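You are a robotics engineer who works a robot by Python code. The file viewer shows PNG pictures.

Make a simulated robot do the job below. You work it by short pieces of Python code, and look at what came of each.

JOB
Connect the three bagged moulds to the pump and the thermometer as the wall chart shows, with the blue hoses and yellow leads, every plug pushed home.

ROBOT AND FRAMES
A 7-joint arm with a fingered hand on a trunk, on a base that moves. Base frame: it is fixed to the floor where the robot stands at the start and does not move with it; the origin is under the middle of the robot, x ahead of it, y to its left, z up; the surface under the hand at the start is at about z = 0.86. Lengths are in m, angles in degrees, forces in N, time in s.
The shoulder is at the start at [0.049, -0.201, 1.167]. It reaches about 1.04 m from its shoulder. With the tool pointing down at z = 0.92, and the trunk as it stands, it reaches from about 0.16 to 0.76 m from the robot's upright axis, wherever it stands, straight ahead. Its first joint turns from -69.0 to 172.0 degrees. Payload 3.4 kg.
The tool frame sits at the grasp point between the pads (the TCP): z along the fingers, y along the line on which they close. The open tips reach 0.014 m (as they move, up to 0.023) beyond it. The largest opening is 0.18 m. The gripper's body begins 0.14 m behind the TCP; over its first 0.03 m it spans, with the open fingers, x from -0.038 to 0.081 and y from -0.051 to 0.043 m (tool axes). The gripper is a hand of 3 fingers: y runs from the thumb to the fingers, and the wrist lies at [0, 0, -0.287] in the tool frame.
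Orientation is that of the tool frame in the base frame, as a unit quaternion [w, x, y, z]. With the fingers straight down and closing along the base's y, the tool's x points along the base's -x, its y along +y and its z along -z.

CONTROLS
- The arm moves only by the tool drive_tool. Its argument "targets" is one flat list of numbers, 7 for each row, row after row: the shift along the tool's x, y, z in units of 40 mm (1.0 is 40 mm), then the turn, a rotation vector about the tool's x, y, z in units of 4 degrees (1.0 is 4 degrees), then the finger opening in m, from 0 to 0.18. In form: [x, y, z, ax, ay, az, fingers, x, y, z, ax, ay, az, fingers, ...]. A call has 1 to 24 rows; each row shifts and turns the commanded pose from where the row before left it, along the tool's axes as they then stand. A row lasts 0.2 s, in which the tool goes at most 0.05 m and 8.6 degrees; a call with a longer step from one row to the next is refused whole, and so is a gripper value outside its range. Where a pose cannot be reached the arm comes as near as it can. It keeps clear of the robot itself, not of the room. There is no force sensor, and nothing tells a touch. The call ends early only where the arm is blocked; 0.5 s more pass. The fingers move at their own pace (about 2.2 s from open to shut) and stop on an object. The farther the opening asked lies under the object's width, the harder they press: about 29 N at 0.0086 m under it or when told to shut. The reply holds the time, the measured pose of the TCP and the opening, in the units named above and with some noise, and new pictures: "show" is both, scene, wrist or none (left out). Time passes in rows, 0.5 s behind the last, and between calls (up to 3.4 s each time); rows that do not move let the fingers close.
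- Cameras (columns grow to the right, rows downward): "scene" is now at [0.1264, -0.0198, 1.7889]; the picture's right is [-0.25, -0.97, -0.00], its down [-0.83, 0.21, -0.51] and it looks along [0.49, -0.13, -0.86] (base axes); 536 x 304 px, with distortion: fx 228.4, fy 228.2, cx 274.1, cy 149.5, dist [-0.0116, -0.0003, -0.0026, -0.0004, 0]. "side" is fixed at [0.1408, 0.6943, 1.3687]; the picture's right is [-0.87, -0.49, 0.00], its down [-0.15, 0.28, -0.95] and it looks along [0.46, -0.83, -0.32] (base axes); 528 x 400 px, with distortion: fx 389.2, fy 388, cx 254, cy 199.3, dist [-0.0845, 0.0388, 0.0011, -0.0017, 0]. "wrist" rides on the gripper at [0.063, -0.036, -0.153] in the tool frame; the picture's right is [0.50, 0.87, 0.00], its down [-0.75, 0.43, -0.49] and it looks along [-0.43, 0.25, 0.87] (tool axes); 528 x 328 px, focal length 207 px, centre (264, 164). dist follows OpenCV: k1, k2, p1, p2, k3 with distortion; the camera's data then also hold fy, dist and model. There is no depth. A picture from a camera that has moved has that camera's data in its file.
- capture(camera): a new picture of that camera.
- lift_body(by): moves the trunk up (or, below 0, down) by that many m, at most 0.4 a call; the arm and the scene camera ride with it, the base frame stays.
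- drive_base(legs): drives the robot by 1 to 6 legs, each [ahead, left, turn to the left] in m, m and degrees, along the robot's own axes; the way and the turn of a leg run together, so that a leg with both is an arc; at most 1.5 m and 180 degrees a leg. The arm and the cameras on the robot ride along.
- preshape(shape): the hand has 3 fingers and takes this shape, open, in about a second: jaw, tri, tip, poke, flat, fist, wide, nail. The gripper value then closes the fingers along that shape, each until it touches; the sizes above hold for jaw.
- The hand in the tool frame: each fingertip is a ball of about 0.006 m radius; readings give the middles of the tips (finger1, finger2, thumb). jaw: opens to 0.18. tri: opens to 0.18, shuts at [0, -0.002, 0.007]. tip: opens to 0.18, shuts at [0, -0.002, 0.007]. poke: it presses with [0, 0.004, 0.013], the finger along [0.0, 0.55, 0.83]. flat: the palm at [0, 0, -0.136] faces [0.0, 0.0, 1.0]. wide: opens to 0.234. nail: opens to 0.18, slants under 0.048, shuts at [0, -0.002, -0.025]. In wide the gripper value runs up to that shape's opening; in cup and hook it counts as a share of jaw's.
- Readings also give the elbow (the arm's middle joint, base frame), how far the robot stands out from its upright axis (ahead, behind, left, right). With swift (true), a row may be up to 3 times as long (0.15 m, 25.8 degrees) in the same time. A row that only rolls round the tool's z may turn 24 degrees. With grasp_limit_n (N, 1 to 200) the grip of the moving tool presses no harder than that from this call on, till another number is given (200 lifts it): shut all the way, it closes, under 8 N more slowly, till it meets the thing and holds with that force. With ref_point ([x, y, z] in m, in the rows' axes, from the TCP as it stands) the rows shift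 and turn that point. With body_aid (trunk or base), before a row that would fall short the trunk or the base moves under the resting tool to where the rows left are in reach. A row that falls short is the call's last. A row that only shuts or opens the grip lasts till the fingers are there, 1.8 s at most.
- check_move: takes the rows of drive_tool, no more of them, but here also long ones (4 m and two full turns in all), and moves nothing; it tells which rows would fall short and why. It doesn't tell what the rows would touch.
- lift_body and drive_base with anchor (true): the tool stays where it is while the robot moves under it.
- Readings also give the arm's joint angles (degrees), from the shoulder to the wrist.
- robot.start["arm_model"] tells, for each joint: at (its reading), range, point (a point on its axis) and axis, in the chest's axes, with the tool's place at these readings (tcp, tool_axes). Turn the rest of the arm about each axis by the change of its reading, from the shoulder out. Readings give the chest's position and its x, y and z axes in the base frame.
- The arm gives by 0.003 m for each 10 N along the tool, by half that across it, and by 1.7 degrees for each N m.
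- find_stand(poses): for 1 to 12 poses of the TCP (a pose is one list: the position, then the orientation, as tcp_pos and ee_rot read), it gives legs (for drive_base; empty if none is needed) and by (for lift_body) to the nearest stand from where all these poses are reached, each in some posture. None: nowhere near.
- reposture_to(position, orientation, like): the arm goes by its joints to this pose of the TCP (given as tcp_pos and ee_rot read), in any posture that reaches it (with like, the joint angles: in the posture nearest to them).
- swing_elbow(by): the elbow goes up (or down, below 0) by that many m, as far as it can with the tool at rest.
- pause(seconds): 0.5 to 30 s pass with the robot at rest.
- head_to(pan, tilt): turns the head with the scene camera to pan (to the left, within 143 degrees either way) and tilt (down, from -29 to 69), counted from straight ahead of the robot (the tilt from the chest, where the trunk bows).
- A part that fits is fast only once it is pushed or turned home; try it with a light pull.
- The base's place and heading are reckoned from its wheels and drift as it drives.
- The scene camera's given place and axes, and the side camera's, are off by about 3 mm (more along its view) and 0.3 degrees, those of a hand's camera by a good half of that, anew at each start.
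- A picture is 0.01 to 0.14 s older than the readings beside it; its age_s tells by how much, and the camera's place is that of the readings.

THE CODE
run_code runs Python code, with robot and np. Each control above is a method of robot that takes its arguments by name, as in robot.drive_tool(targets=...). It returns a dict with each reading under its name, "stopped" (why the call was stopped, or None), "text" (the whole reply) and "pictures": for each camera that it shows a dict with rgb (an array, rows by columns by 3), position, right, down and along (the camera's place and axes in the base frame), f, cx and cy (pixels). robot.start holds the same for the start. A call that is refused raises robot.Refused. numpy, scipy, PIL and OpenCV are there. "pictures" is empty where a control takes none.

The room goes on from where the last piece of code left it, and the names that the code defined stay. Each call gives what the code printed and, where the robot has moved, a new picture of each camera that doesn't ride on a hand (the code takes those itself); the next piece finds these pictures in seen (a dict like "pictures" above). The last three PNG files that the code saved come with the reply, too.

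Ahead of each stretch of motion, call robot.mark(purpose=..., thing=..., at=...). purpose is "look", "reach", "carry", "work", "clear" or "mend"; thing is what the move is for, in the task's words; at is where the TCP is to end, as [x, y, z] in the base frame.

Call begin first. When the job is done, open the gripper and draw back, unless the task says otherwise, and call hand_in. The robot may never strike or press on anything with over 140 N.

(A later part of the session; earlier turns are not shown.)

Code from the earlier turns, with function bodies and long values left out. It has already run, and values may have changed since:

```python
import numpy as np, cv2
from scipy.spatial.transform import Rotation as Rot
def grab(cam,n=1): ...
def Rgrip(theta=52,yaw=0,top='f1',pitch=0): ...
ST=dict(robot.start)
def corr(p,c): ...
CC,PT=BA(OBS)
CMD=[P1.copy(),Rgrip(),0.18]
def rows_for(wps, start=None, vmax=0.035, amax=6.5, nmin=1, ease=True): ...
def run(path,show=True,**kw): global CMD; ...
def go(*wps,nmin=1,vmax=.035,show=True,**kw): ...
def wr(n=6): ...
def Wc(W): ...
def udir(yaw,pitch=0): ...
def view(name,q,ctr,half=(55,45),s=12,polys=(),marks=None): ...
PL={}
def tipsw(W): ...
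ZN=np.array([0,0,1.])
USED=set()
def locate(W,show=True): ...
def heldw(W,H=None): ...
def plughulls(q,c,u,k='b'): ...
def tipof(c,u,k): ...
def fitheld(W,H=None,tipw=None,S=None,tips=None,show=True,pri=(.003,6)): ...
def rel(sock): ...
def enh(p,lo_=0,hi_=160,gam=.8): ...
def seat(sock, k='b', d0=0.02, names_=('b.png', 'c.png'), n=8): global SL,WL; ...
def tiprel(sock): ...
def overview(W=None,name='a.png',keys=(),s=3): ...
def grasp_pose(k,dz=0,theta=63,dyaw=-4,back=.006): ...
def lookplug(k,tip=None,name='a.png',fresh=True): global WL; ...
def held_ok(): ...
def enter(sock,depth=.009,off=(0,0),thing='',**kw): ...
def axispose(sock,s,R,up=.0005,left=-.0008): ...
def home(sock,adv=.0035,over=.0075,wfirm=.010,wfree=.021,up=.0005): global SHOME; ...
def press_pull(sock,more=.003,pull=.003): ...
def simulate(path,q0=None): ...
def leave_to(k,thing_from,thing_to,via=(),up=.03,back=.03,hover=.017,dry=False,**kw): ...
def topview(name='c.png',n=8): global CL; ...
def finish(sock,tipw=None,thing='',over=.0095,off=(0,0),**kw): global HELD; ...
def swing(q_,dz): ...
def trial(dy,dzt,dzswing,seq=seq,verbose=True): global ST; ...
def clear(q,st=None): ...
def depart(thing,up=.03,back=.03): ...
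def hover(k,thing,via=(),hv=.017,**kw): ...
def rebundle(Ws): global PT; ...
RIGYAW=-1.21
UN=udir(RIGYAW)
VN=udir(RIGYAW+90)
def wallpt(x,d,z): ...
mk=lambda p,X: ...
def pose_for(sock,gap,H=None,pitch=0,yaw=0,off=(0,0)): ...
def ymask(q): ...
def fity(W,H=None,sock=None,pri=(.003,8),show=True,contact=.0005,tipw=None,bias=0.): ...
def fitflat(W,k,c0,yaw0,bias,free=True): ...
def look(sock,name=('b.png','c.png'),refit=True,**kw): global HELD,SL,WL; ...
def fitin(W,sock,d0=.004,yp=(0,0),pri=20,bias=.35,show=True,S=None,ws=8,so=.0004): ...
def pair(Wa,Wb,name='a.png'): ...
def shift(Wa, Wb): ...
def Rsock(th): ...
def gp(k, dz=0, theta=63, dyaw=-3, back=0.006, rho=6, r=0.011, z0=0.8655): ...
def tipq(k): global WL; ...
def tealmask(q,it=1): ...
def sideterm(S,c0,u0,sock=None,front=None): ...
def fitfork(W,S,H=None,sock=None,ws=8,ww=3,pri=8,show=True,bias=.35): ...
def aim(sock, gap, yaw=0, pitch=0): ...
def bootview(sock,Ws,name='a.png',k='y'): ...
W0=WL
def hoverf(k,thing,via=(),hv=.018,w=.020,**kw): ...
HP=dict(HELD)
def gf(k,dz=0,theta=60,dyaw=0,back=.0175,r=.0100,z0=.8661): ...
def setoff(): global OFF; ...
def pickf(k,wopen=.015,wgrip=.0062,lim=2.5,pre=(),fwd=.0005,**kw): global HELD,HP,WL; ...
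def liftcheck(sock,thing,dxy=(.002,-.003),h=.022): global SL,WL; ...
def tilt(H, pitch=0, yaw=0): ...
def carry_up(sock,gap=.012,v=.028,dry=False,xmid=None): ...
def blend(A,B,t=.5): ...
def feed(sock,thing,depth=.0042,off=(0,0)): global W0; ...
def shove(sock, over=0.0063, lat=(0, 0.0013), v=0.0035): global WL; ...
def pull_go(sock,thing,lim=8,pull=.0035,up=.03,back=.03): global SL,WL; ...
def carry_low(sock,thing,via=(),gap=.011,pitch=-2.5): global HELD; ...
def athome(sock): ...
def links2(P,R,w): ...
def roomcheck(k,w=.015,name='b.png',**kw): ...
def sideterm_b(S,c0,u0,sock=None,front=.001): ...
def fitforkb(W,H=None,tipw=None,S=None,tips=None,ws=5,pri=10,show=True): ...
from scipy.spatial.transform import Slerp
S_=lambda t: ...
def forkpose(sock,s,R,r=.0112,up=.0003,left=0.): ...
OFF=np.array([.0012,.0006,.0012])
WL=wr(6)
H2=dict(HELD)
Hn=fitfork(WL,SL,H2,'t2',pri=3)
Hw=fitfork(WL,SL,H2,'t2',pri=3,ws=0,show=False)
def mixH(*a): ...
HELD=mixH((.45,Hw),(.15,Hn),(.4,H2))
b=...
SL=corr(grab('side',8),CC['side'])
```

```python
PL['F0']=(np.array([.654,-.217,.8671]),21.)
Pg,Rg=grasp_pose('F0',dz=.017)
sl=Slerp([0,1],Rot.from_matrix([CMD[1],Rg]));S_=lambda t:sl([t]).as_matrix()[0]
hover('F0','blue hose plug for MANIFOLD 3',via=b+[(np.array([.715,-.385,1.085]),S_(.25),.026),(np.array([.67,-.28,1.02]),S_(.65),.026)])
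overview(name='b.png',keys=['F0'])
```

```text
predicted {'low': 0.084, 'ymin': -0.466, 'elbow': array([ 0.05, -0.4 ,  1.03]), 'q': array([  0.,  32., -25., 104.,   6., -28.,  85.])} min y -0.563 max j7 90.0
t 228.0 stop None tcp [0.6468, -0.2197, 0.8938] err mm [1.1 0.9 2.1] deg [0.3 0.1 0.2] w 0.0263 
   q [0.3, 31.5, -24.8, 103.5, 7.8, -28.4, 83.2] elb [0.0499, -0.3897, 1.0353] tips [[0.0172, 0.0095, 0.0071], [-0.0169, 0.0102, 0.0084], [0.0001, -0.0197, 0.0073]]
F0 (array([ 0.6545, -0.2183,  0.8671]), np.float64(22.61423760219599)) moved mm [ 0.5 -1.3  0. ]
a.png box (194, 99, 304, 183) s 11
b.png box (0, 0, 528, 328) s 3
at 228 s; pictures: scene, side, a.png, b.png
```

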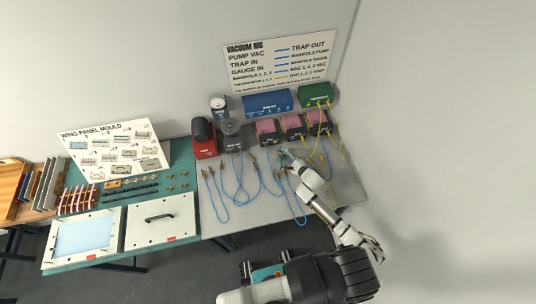

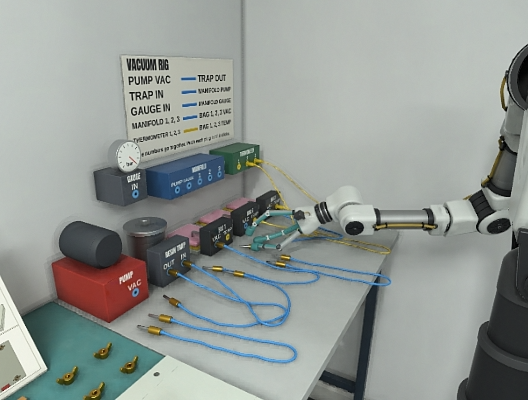

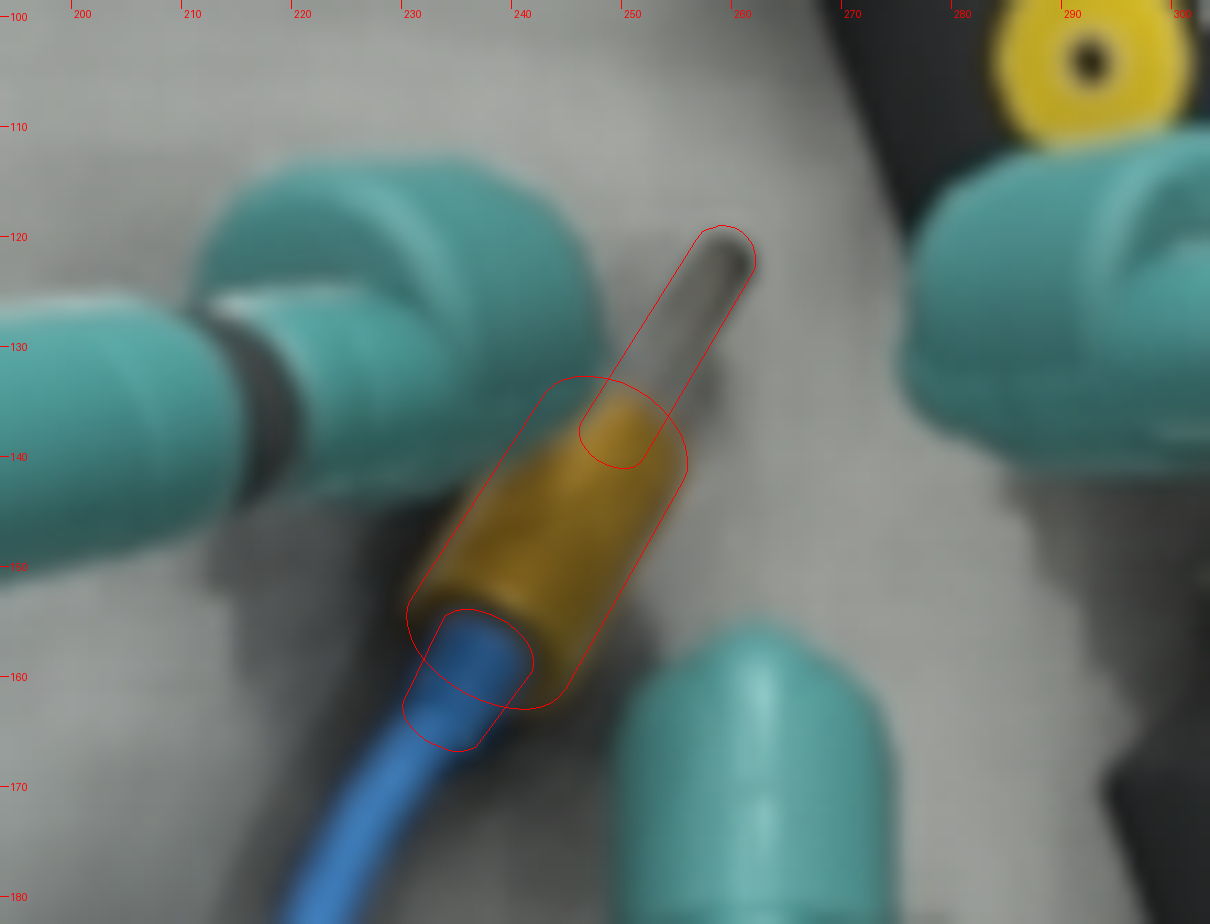

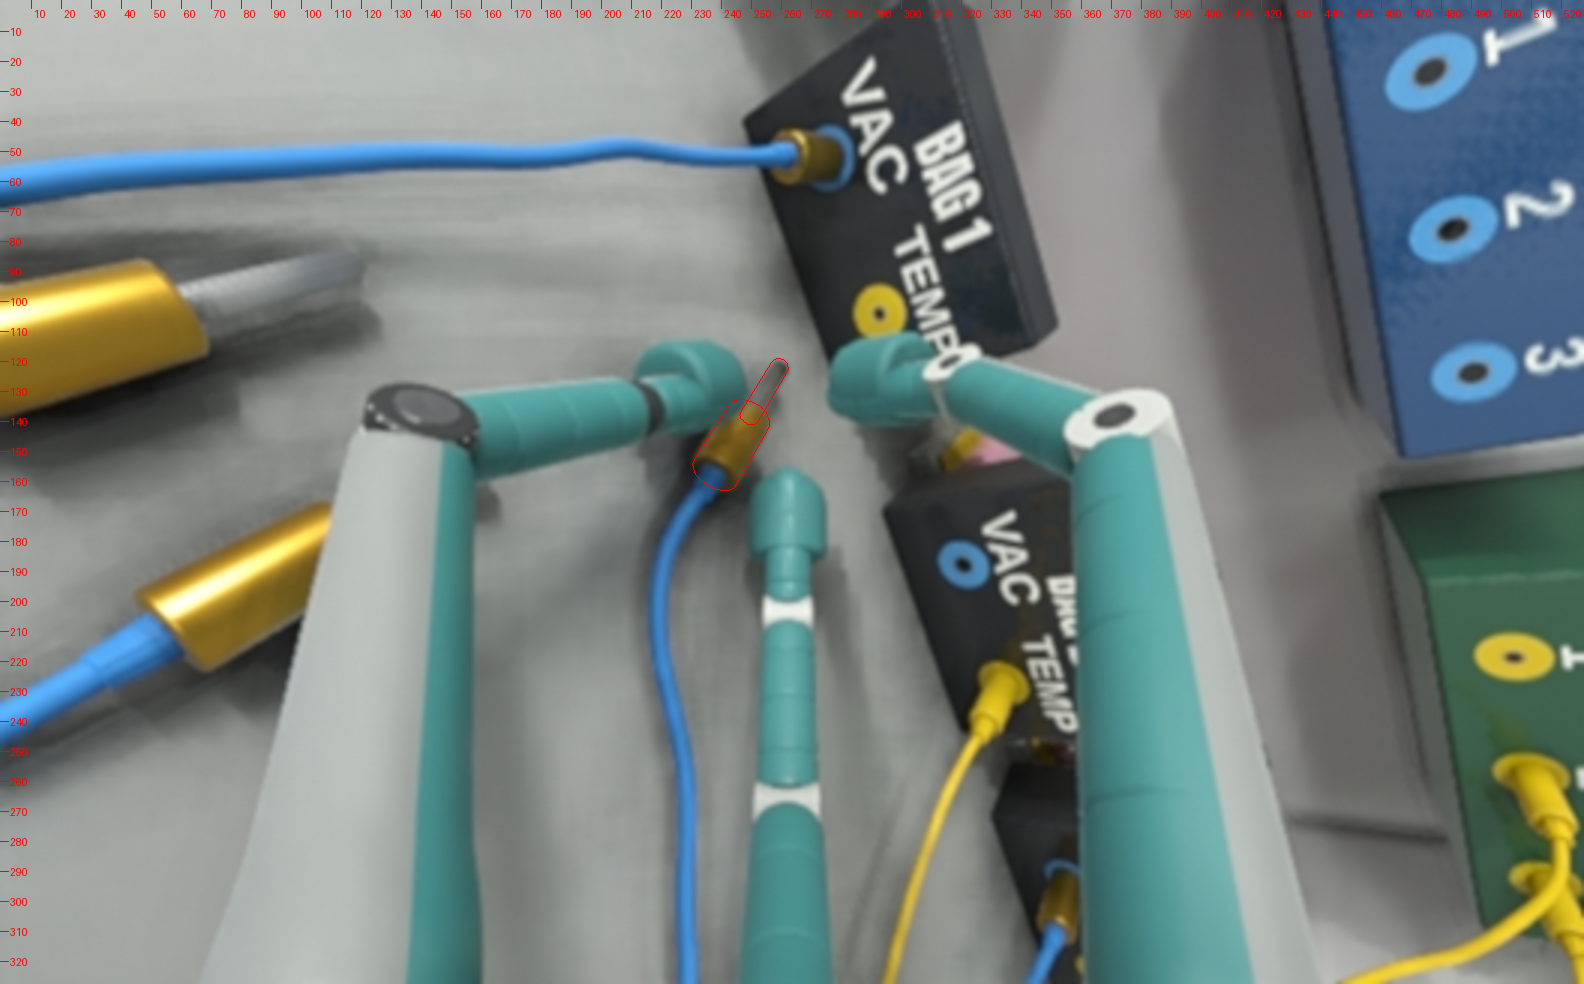

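```python
setoff()
for dy in (4,0,-4):
    print(dy);roomcheck('F0',w=.025,theta=63,dyaw=dy,back=.006,r=.0151,z0=.8685,name='b.png' if dy==-4 else 'c.png')
print(grasp_pose('F0')[0],gf('F0',theta=63,dyaw=-4,back=.006,r=.0151,z0=.866)[0])
```

```text
OFF [1.0082 0.8589 1.2646]
4
thumb least room 7.4 mm at link point 16 [ 0.556 -0.204  0.879]
f2 least room 12.7 mm at link point 16 [ 0.607 -0.301  0.88 ]
c.png box (100, 80, 360, 300) s 5
0
thumb least room 6.3 mm at link point 16 [ 0.557 -0.197  0.879]
f2 least room 8.9 mm at link point 15 [ 0.605 -0.295  0.879]
c.png box (100, 80, 360, 300) s 5
-4
thumb least room 6.8 mm at link point 16 [ 0.559 -0.191  0.879]
f2 least room 6.1 mm at link point 14 [ 0.604 -0.288  0.877]
b.png box (100, 80, 360, 300) s 5
[ 0.6463 -0.2221  0.8747] [ 0.6453 -0.2224  0.8746]
at 228 s; pictures: c.png, b.png
```

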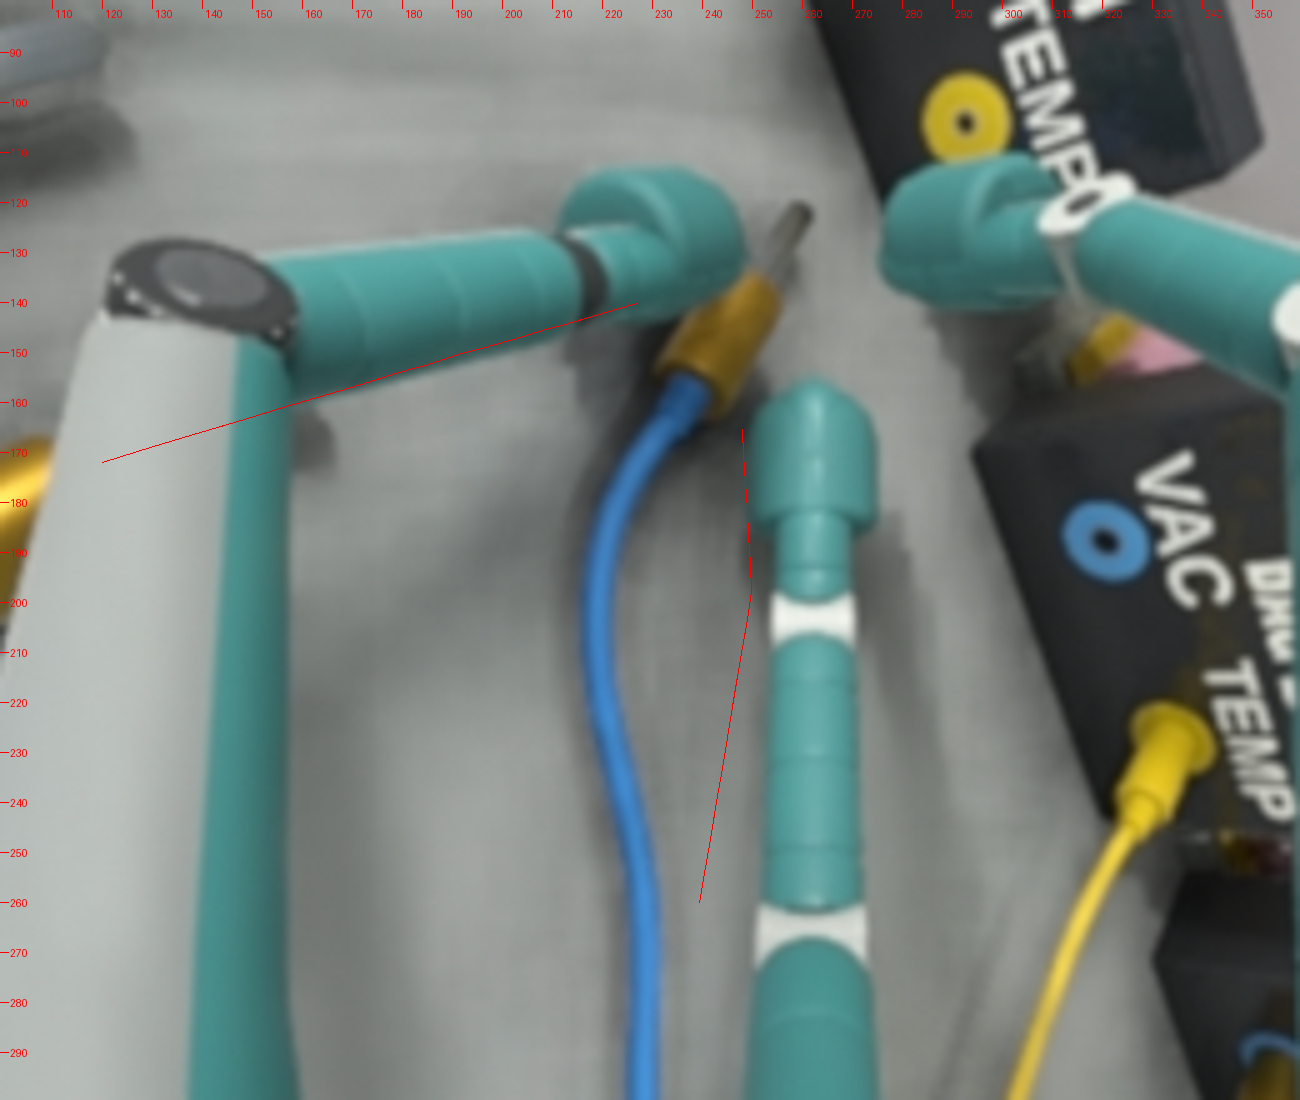

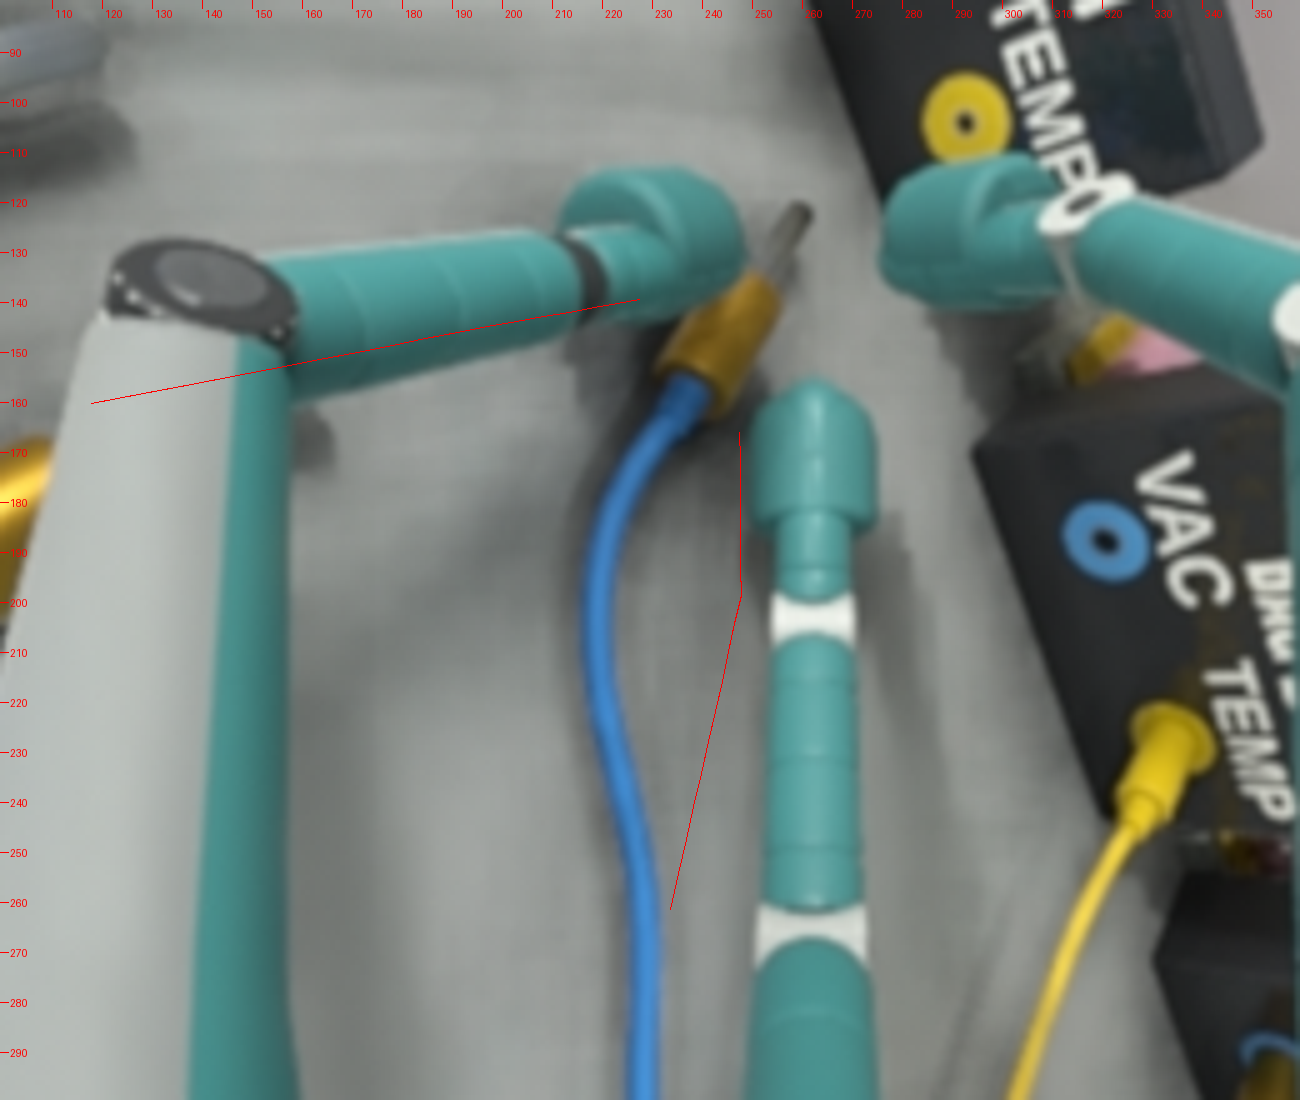

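```python
def pickb(k,wopen=.026,wgrip=.0145,lim=12,pre=(),theta=63,dyaw=-3,back=.0055):
    global HELD,WL,HP
    Pg,Rg=gf(k,theta=theta,dyaw=dyaw,back=back,r=.0151,z0=.8663);c,yaw=PL[k];u=udir(yaw)
    r=run(rows_for(list(pre)+[(Pg+[0,0,.001],Rg,wopen,.007)]),grasp_limit_n=lim)
    if r['tcp_pos'][2]-Pg[2]-OFF[2]>.0045: print('hand stands high');tipq(k);return False
    run([(Pg,Rg,wgrip)]*2);WL=wr(6);locate(WL,show=False);lookplug(k,fresh=False);tipq(k)
    P,R=WL['fit'];c,yaw=PL[k];HELD=dict(c=R.T@(c-P),u=R.T@udir(yaw),k='b');HP=dict(HELD);t=tipsw(WL);print('held c',(HELD['c']*1e3).round(1),HELD['u'].round(3));return held_ok() and max(t[1,2],t[2,2])<.8712
print(pickb('F0'))
```

```text
t 229.4 stop None tcp [0.6451, -0.2224, 0.8787] err mm [-0.6 -0.2  2.8] deg [0.1 0.1 0. ] w 0.0256 
   q [1.1, 33.7, -26.7, 101.0, 11.1, -24.4, 81.5] elb [0.0567, -0.3981, 1.0408] tips [[0.0172, 0.0095, 0.0071], [-0.016, 0.01, 0.0074], [0.0009, -0.0193, 0.0072]]
t 230.5 stop None tcp [0.6476, -0.2217, 0.8765] err mm [1.9 0.5 1.6] deg [ 0.1  0.1 -0. ] w 0.0148 
   q [1.1, 33.5, -26.8, 100.7, 11.1, -24.3, 81.4] elb [0.0567, -0.3981, 1.0408] tips [[0.0055, 0.0039, 0.0049], [-0.0103, 0.0083, 0.0058], [0.0001, -0.0143, 0.0077]]
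F0 (array([ 0.6552, -0.2186,  0.8671]), np.float64(23.128811940257524)) moved mm [ 0.8 -0.3  0. ]
a.png box (209, 93, 319, 177) s 11
rings {'m1': (0.0, -0.1, 1.0), 'b2v': (-0.1, 0.1, 1.02), 'b1t': (-0.1, -0.0, 1.01)}
fit-cmd mm [0.7 0.8 1.1] deg [ 0.1   0.12 -0.05]
along [-1.8 -6.9 -4.7] left [ -0.2 -11.6  13.1] z [879.8 869.1 866.3]
a.png box (225, 100, 305, 170) s 12
held c [-3.4 -1.6 12.3] [0.424 0.173 0.889]
True
at 230 s; pictures: scene, side, a.png
```

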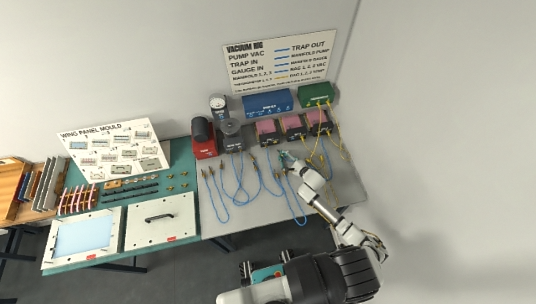

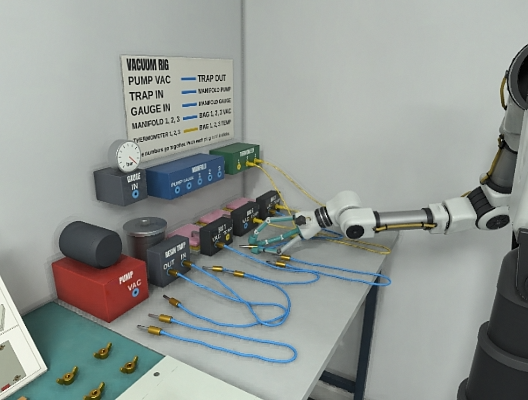

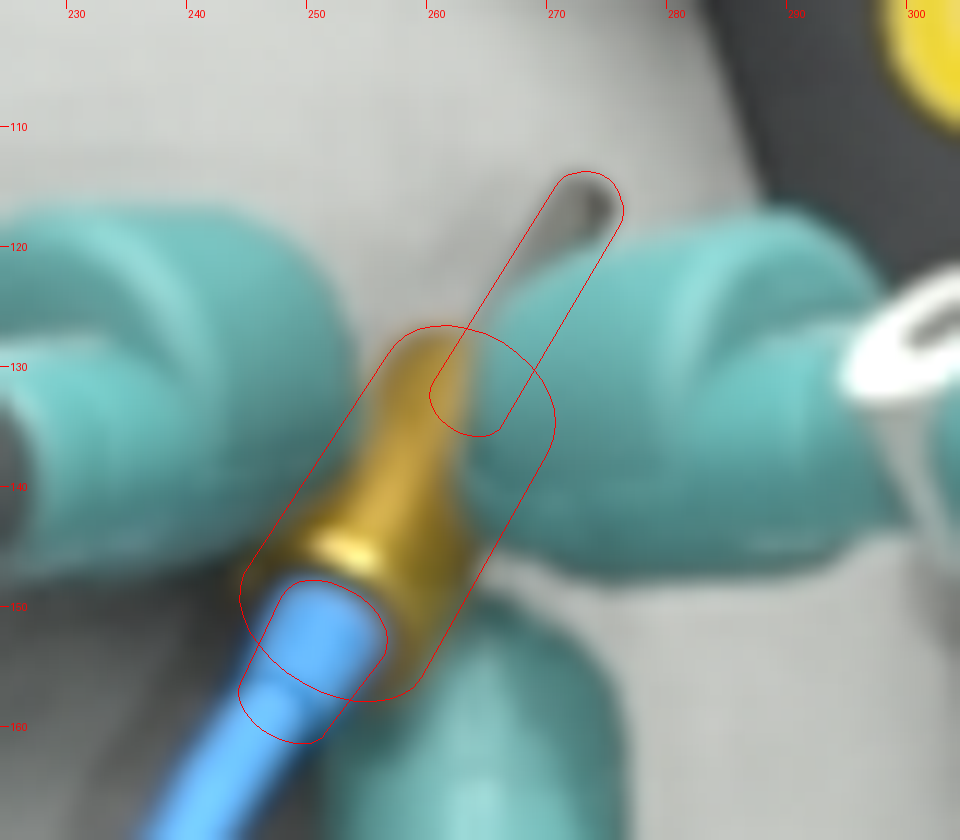

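```python
def upb(sock,thing,pitch=6,xmid=None,v=.026):
    global HELD
    HELD=tilt(HP,pitch=pitch);robot.mark(purpose='carry',thing=thing,at=pose_for(sock,.012)[0].tolist())
    go((CMD[0]+[0,0,.014],CMD[1],CMD[2],.006),show=False)
    if not held_ok(): print('lost',ST['fingertips']);return False
    if not carry_up(sock,v=v,xmid=xmid): return False
    look(sock,pri=(.003,5.));view('a.png',enh(Wc(WL),0,170),(277,121),(18,15),26);return True
print(upb('m3','blue hose plug for MANIFOLD 3'))
```

```text
12 rows {'low': 0.27, 'ymin': -0.431, 'elbow': array([ 0.2 , -0.36,  1.06]), 'q': array([ 25.,  26., -24., 103.,   5., -66.,  94.])} min y -0.48 max j7 95.0
path [[0.646, -0.225, 0.901], [0.65, -0.236, 0.949], [0.661, -0.249, 0.995], [0.685, -0.267, 1.034], [0.725, -0.287, 1.056], [0.75, -0.291, 1.059]]
t 235.2 stop None tcp [0.7563, -0.2919, 1.0608] err mm [ 1.1 -0.8  1.1] deg [ 0.1 -0.1  0.2] w 0.0152 
   q [25.8, 27.0, -24.3, 103.5, 5.0, -66.0, 95.0] elb [0.1982, -0.3671, 1.069] tips [[0.0068, 0.0045, 0.0064], [-0.0097, 0.0073, 0.0069], [0.0001, -0.0143, 0.0077]]
rings {'m2': (0.1, 0.1, 1.01), 'm3': (-0.0, -0.0, 1.0), 't1': (-0.0, -0.0, 1.03), 'b1t': (-0.1, 0.0, 1.0)}
fit-cmd mm [ 0.9 -0.   2.2] deg [ 0.13 -0.11  0.12]
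held dx mm [-2.3  1.   0.5] yaw,pitch [-3.1 -0.5] tipdist [10.9 11.7 12.2] tool c [-2.3 -2.   9.1] u [0.47  0.261 0.843]
tip-socket mm: along -13.4 left -1.8 up 1.5 | yaw -2.9 pitch -0.4
b.png box (228, 98, 308, 168) s 14
c.png box (200, 155, 256, 191) s 20
a.png box (259, 106, 295, 136) s 26
True
at 235 s; pictures: scene, side, b.png, c.png, a.png
```

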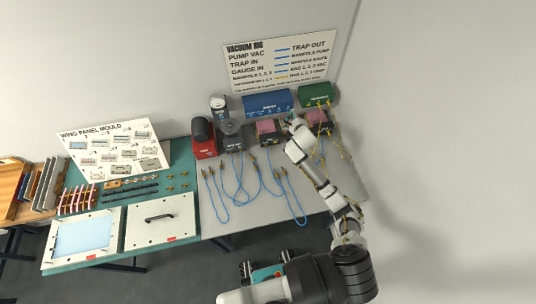

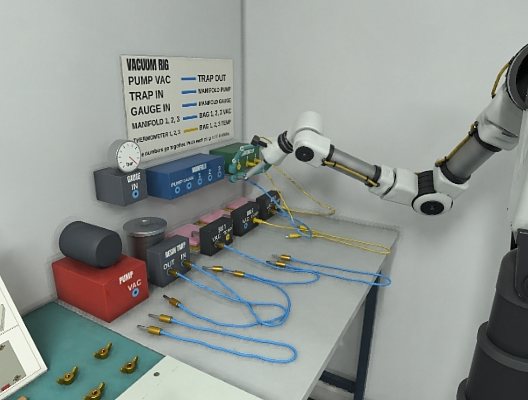

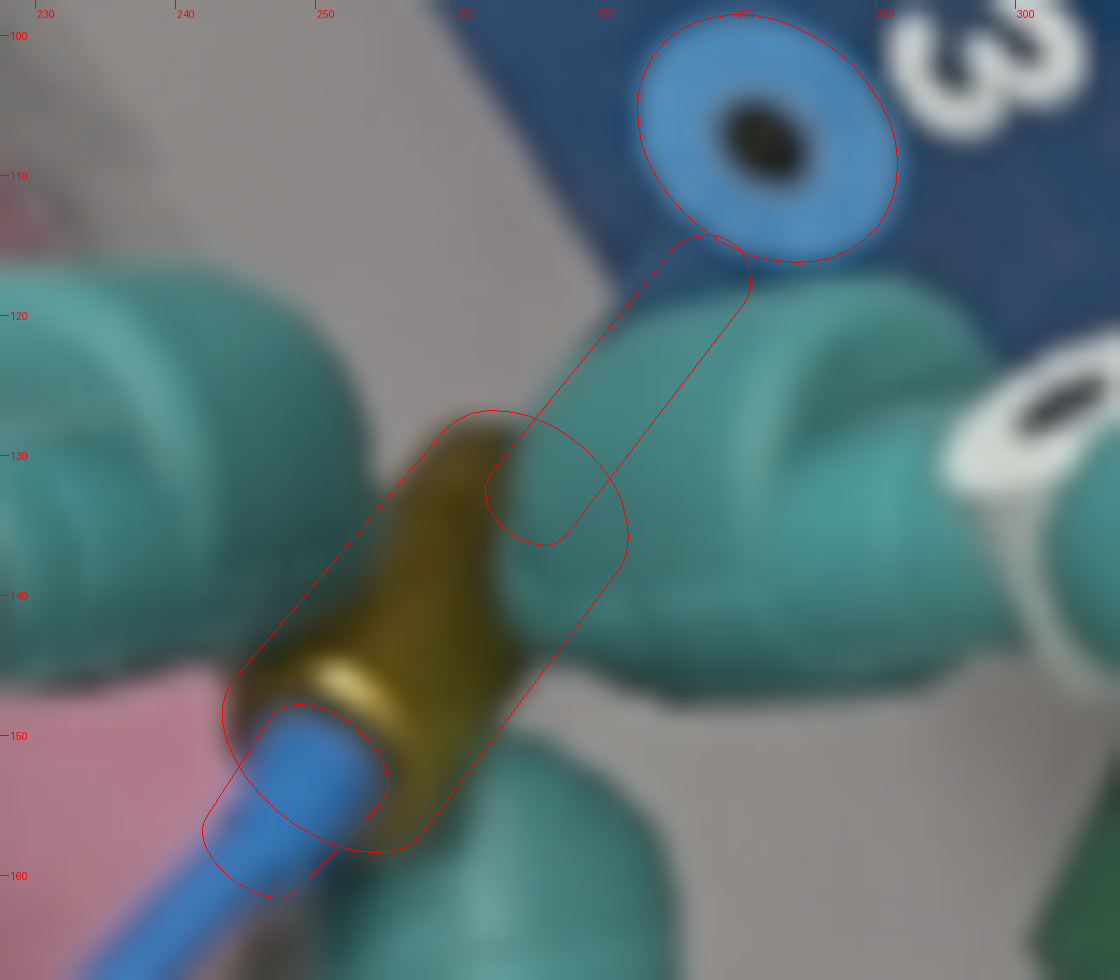

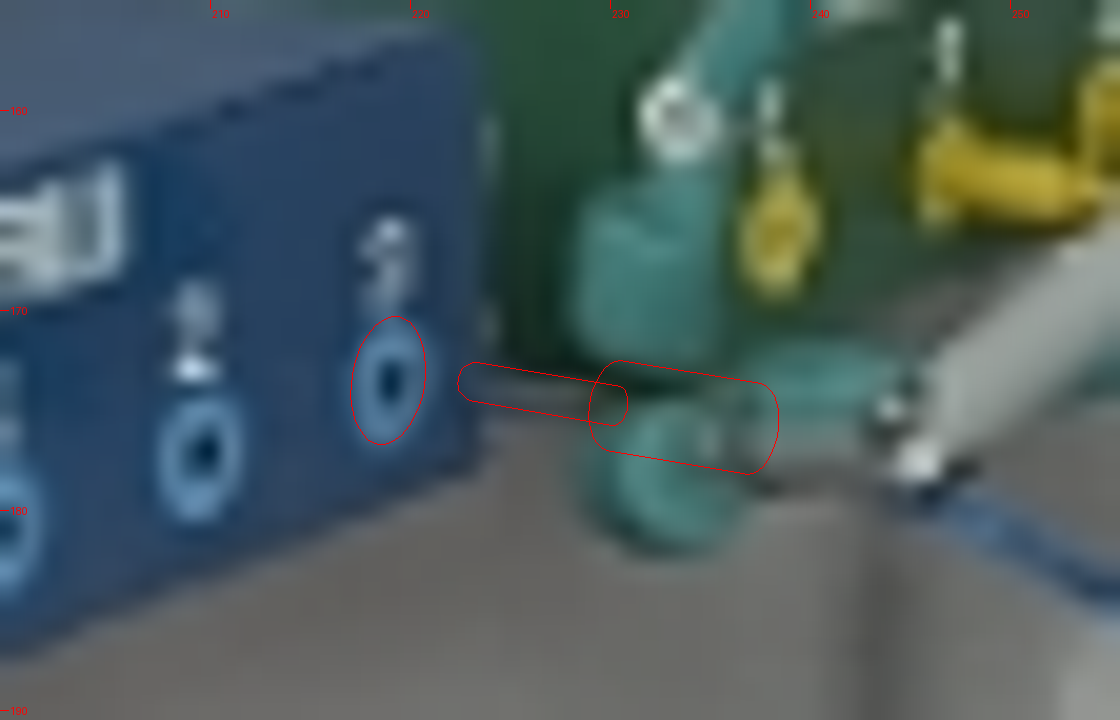

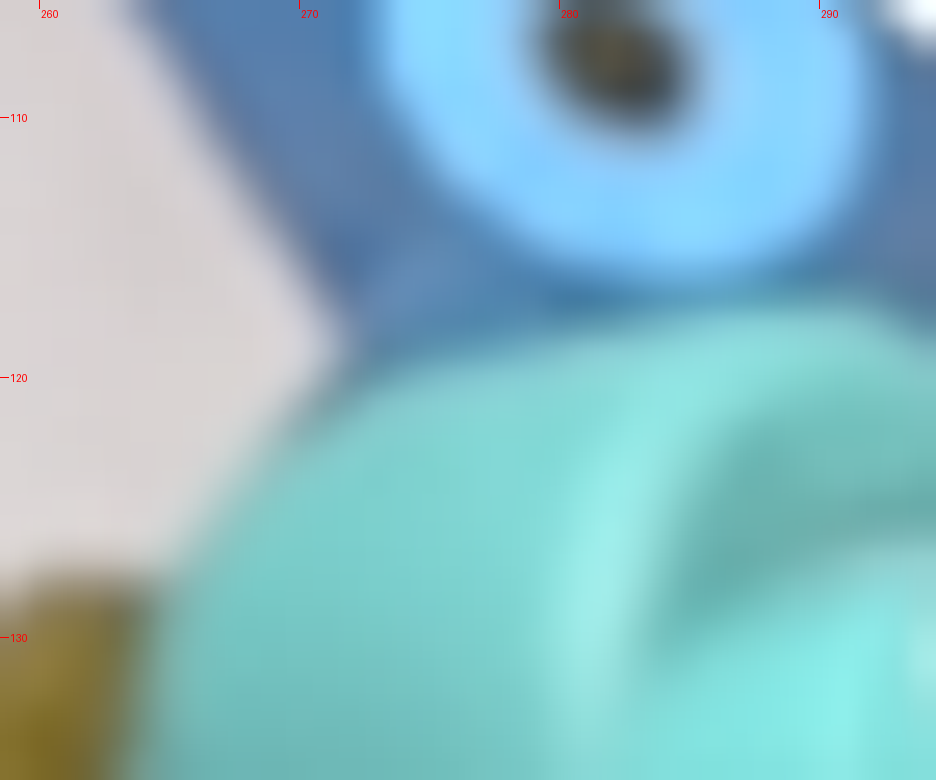

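```python
W2=wr(30);q=locate(W2,show=False);A=q['rgb'].astype(float)
def stretch(q,box,lo=None,hi=None):
    A=q['rgb'].astype(float);x0,y0,x1,y1=box;B=A[y0:y1,x0:x1].reshape(-1,3);m=np.median(B,0);q2=dict(q);q2['rgb']=np.clip((A-m)*6+128,0,255).astype(np.uint8);return q2
view('a.png',stretch(q,(268,108,274,116)),(277,119),(16,13),30,polys=plughulls(q,*heldw(W2),'b')[1:2])
```

```text
a.png box (261, 106, 293, 132) s 30
at 235 s; pictures: a.png
```

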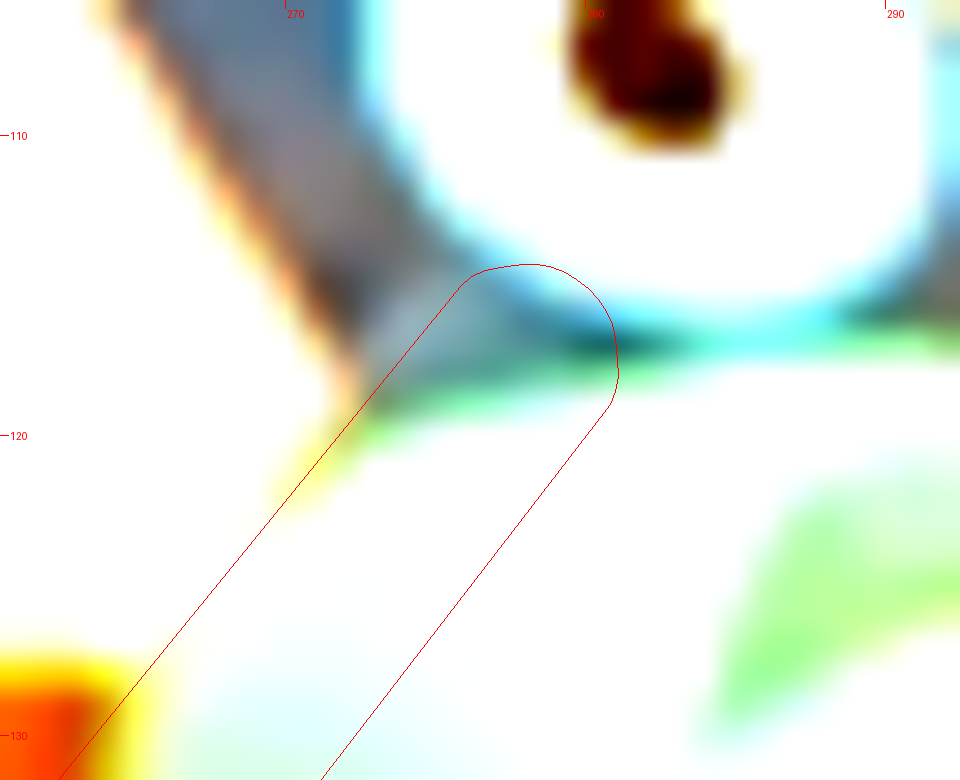

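```python
WL=W2;HELD=fitheld(WL,tipw=np.array([277.2,117.0]),pri=(.002,2));rel('m3')
def enterb(sock,thing,depth=.0135,off=(0,0)):
    global W0
    Pa,Ra=aim(sock,.004);Pa=Pa+VN*off[0]+ZN*off[1];Pb=Pa+UN*(depth+.004);W0=WL
    robot.mark(purpose='work',thing=thing,at=(Pa+UN*.0337).tolist())
    go((Pa,Ra,CMD[2],.005),(Pb,Ra,CMD[2],.004));USED.add(sock);look(sock,pri=(.004,2.5));tiprel(sock)
enterb('m3','blue hose plug for MANIFOLD 3')
```

```text
held dx mm [-0.   0.1 -0.2] yaw,pitch [ 0.6 -0.7] tipdist [11.1 11.8 12.1] tool c [-2.4 -2.1  9.2] u [0.467 0.247 0.849]
tip-socket mm: along -13.4 left -1.2 up 0.8 | yaw -2.3 pitch -1.1
t 237.7 stop None tcp [0.7808, -0.2923, 1.0587] err mm [-1.1  0.1  0.7] deg [0.1 0.1 0.1] w 0.0141 
   q [28.3, 26.8, -24.7, 98.6, 7.8, -61.6, 92.1] elb [0.2116, -0.3615, 1.075] tips [[0.0059, 0.0045, 0.0049], [-0.011, 0.0078, 0.0076], [0.0001, -0.0143, 0.0077]]
rings {'m2': (0.2, 0.1, 1.0), 't1': (0.1, -0.2, 1.02), 'b1t': (-0.3, -0.0, 1.0)}
fit-cmd mm [-0.8  0.5  2. ] deg [0.11 0.14 0.08]
held dx mm [-2.6 -0.6 -0.6] yaw,pitch [-1.3  1.3] tipdist [11.7 12.3 12.6] tool c [-4.4 -2.5  7.3] u [0.473 0.276 0.837]
tip-socket mm: along 9.0 left -1.1 up 0.0 | yaw -1.3 pitch 1.1
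b.png box (228, 98, 308, 168) s 14
c.png box (200, 155, 256, 191) s 20
tips (along,left,up) mm
 [[-29.1  -1.2  11. ]
 [-33.9 -12.4  -1.5]
 [-34.1  12.3  -2.7]]
at 238 s; pictures: scene, side, b.png, c.png
```

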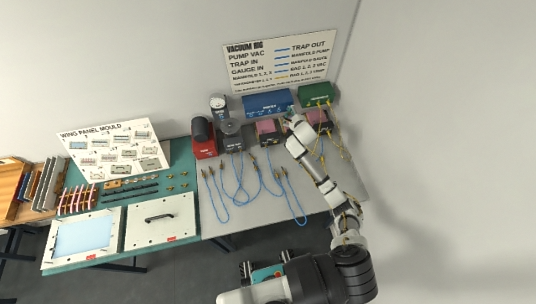

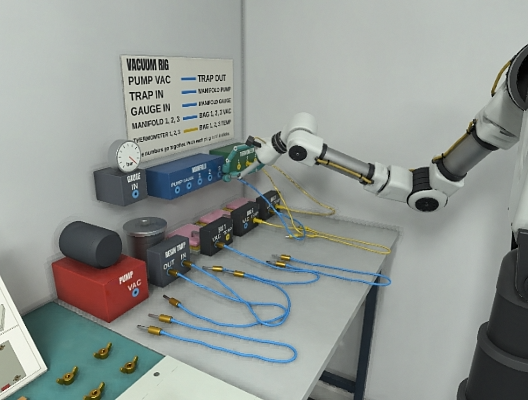

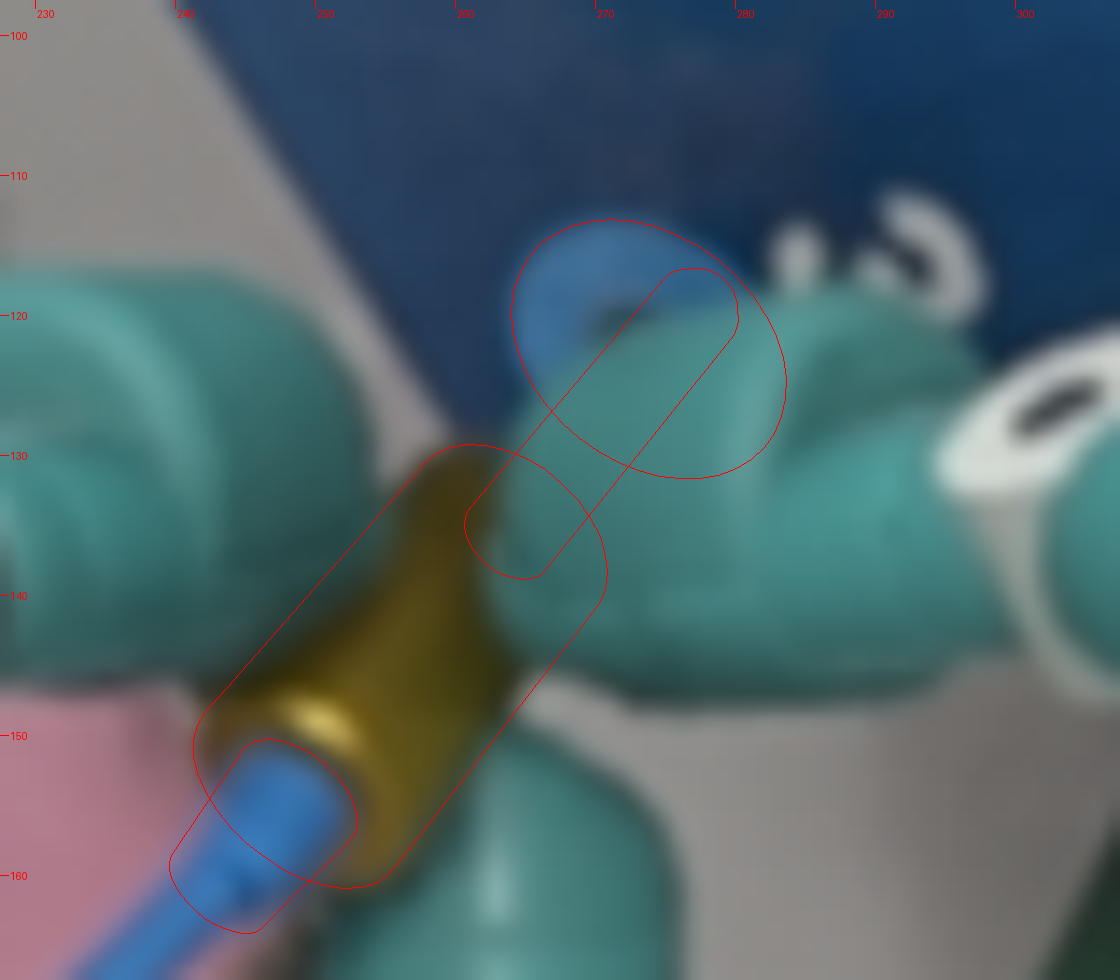

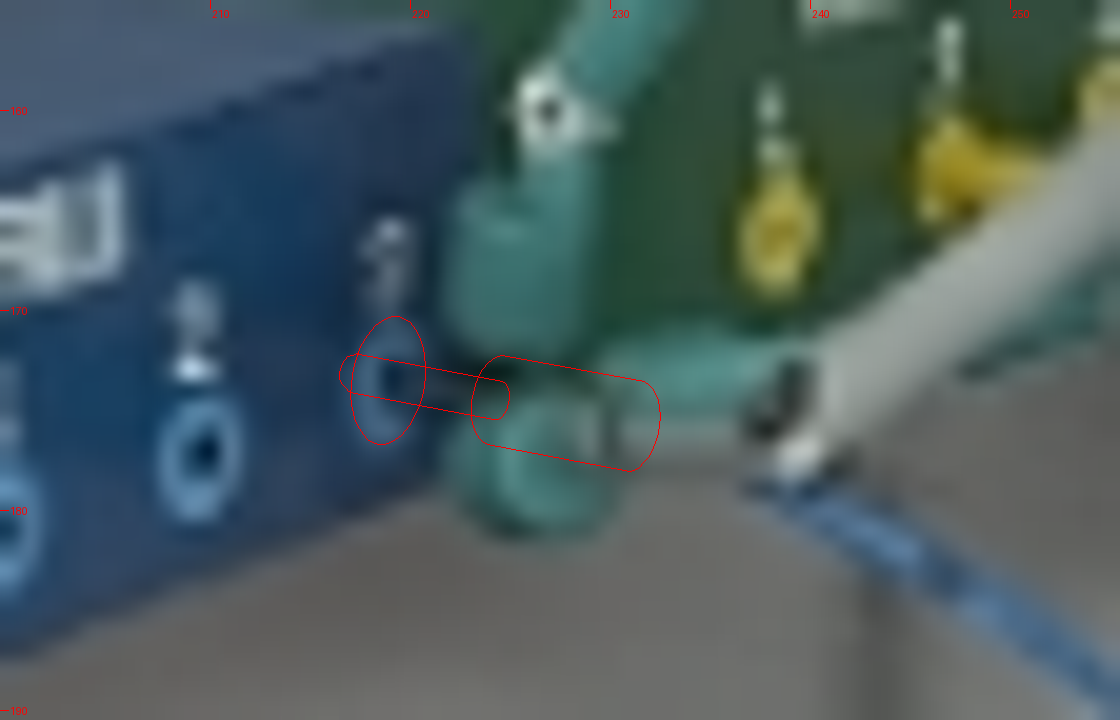

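```python
P1=CMD[0]-ZN*.0005;R=CMD[1]
run([(P1,R,.0105)]+rows_for([(P1+UN*.009-ZN*.0006,R,.0105,.003)],start=[P1,R,.0105]),grasp_limit_n=30)
o=seat('m3',d0=.018);tiprel('m3')
```

```text
t 239.8 stop None tcp [0.7901, -0.2902, 1.0618] err mm [-0.8  2.3  4.9] deg [ 0.1 -0.3  0.2] w 0.0091 
   q [29.5, 26.3, -24.8, 96.7, 8.1, -60.5, 91.6] elb [0.2163, -0.3634, 1.0753] tips [[0.007, 0.0032, 0.0073], [-0.004, 0.0068, 0.0058], [-0.0001, -0.0104, 0.0072]]
rings {'m2': (0.3, 0.2, 1.01), 't1': (-0.0, -0.2, 1.02), 'b1t': (-0.3, -0.0, 1.03)}
fit-cmd mm [-0.9  1.6  5.5] deg [ 0.15 -0.26  0.23]
depth mm wrist 7.0 side 10.5 | tips along [-17.9 -23.4 -24.7]
b.png box (204, 116, 294, 192) s 12
c.png box (200, 155, 256, 191) s 18
tips (along,left,up) mm
 [[-17.9   1.6  12.5]
 [-23.4  -6.9   6.7]
 [-24.7  10.    1.5]]
at 240 s; pictures: scene, side, b.png, c.png
```

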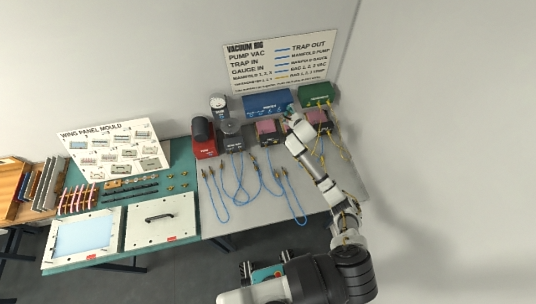

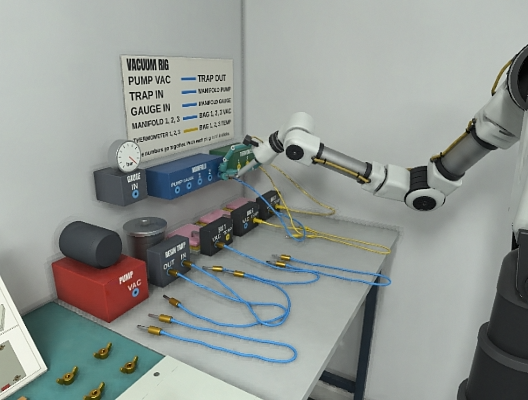

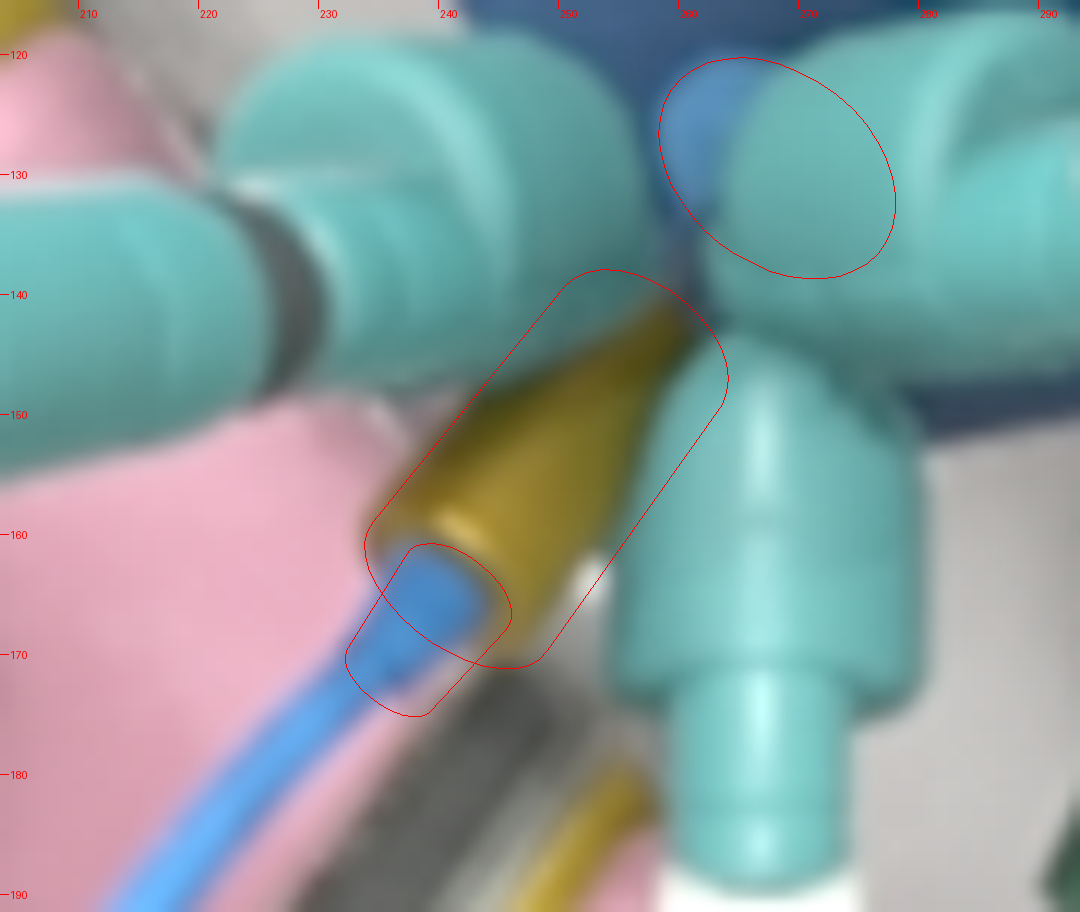

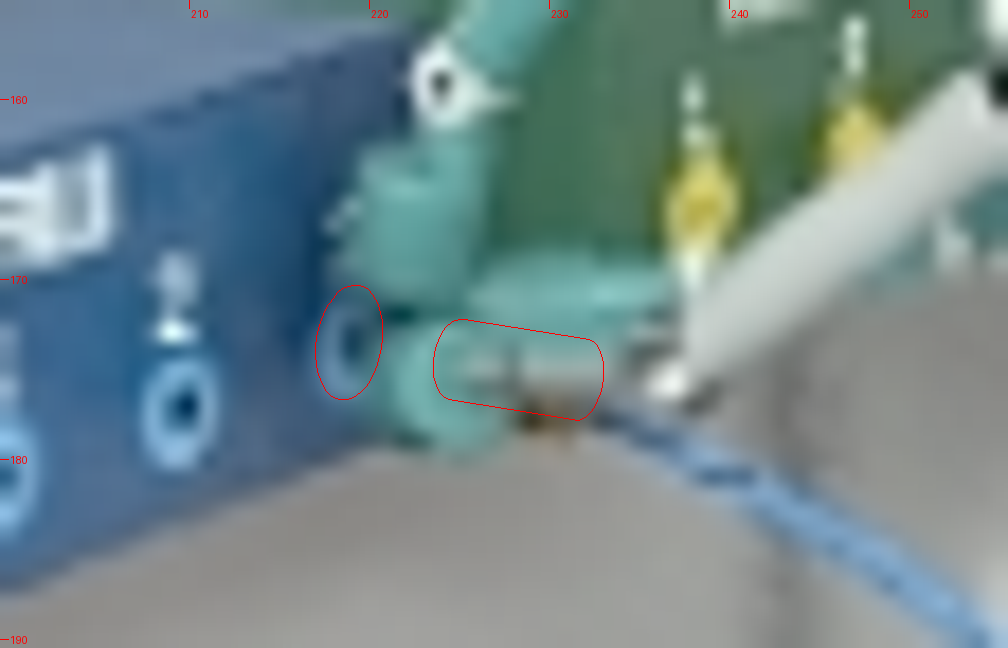

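```python
OFF=np.array([.0008,.0003,.0018]);R=Rgrip(60,RIGYAW)
Pf=forkpose('m3',-.0535,R,up=-.001);print(Pf,CMD[0],np.degrees(Rot.from_matrix(R@CMD[1].T).as_rotvec()))
robot.mark(purpose='mend',thing='blue hose plug for MANIFOLD 3',at=Pf.tolist())
P1=CMD[0]+ZN*.003;R1=CMD[1]
run([(P1,R1,.027),(P1,R1,.027)]+rows_for([(Pf+UN*.010+ZN*.002,R,.027,.012),(Pf,R,.024,.008)],start=[P1,R1,.027]),grasp_limit_n=3)
o=seat('m3',d0=.01);tiprel('m3')
```

```text
[ 0.7606 -0.2917  1.0582] [ 0.7909 -0.2925  1.0569] [-0.0133 -1.989   1.2419]
t 241.5 stop None tcp [0.76, -0.2923, 1.0597] err mm [-0.6 -0.6  1.5] deg [0.1 0.2 0. ] w 0.0244 
   q [24.2, 28.6, -23.7, 103.0, 7.0, -59.6, 92.9] elb [0.1867, -0.375, 1.0689] tips [[0.0156, 0.009, 0.0067], [-0.0164, 0.0092, 0.0067], [-0.0002, -0.0183, 0.0077]]
rings {'m2': (0.2, 0.1, 1.01), 't1': (-0.1, -0.1, 1.02), 'b1t': (-0.1, -0.1, 0.99)}
fit-cmd mm [ 0.8 -0.3  1.8] deg [ 0.2   0.24 -0.05]
depth mm wrist 8.5 side 6.8 | tips along [-41.9 -55.8 -54.8]
b.png box (221, 93, 311, 169) s 12
c.png box (200, 155, 256, 191) s 18
tips (along,left,up) mm
 [[-41.9  -0.7  19.5]
 [-55.8 -16.8  -4.4]
 [-54.8  15.2  -4.6]]
at 241 s; pictures: scene, side, b.png, c.png
```

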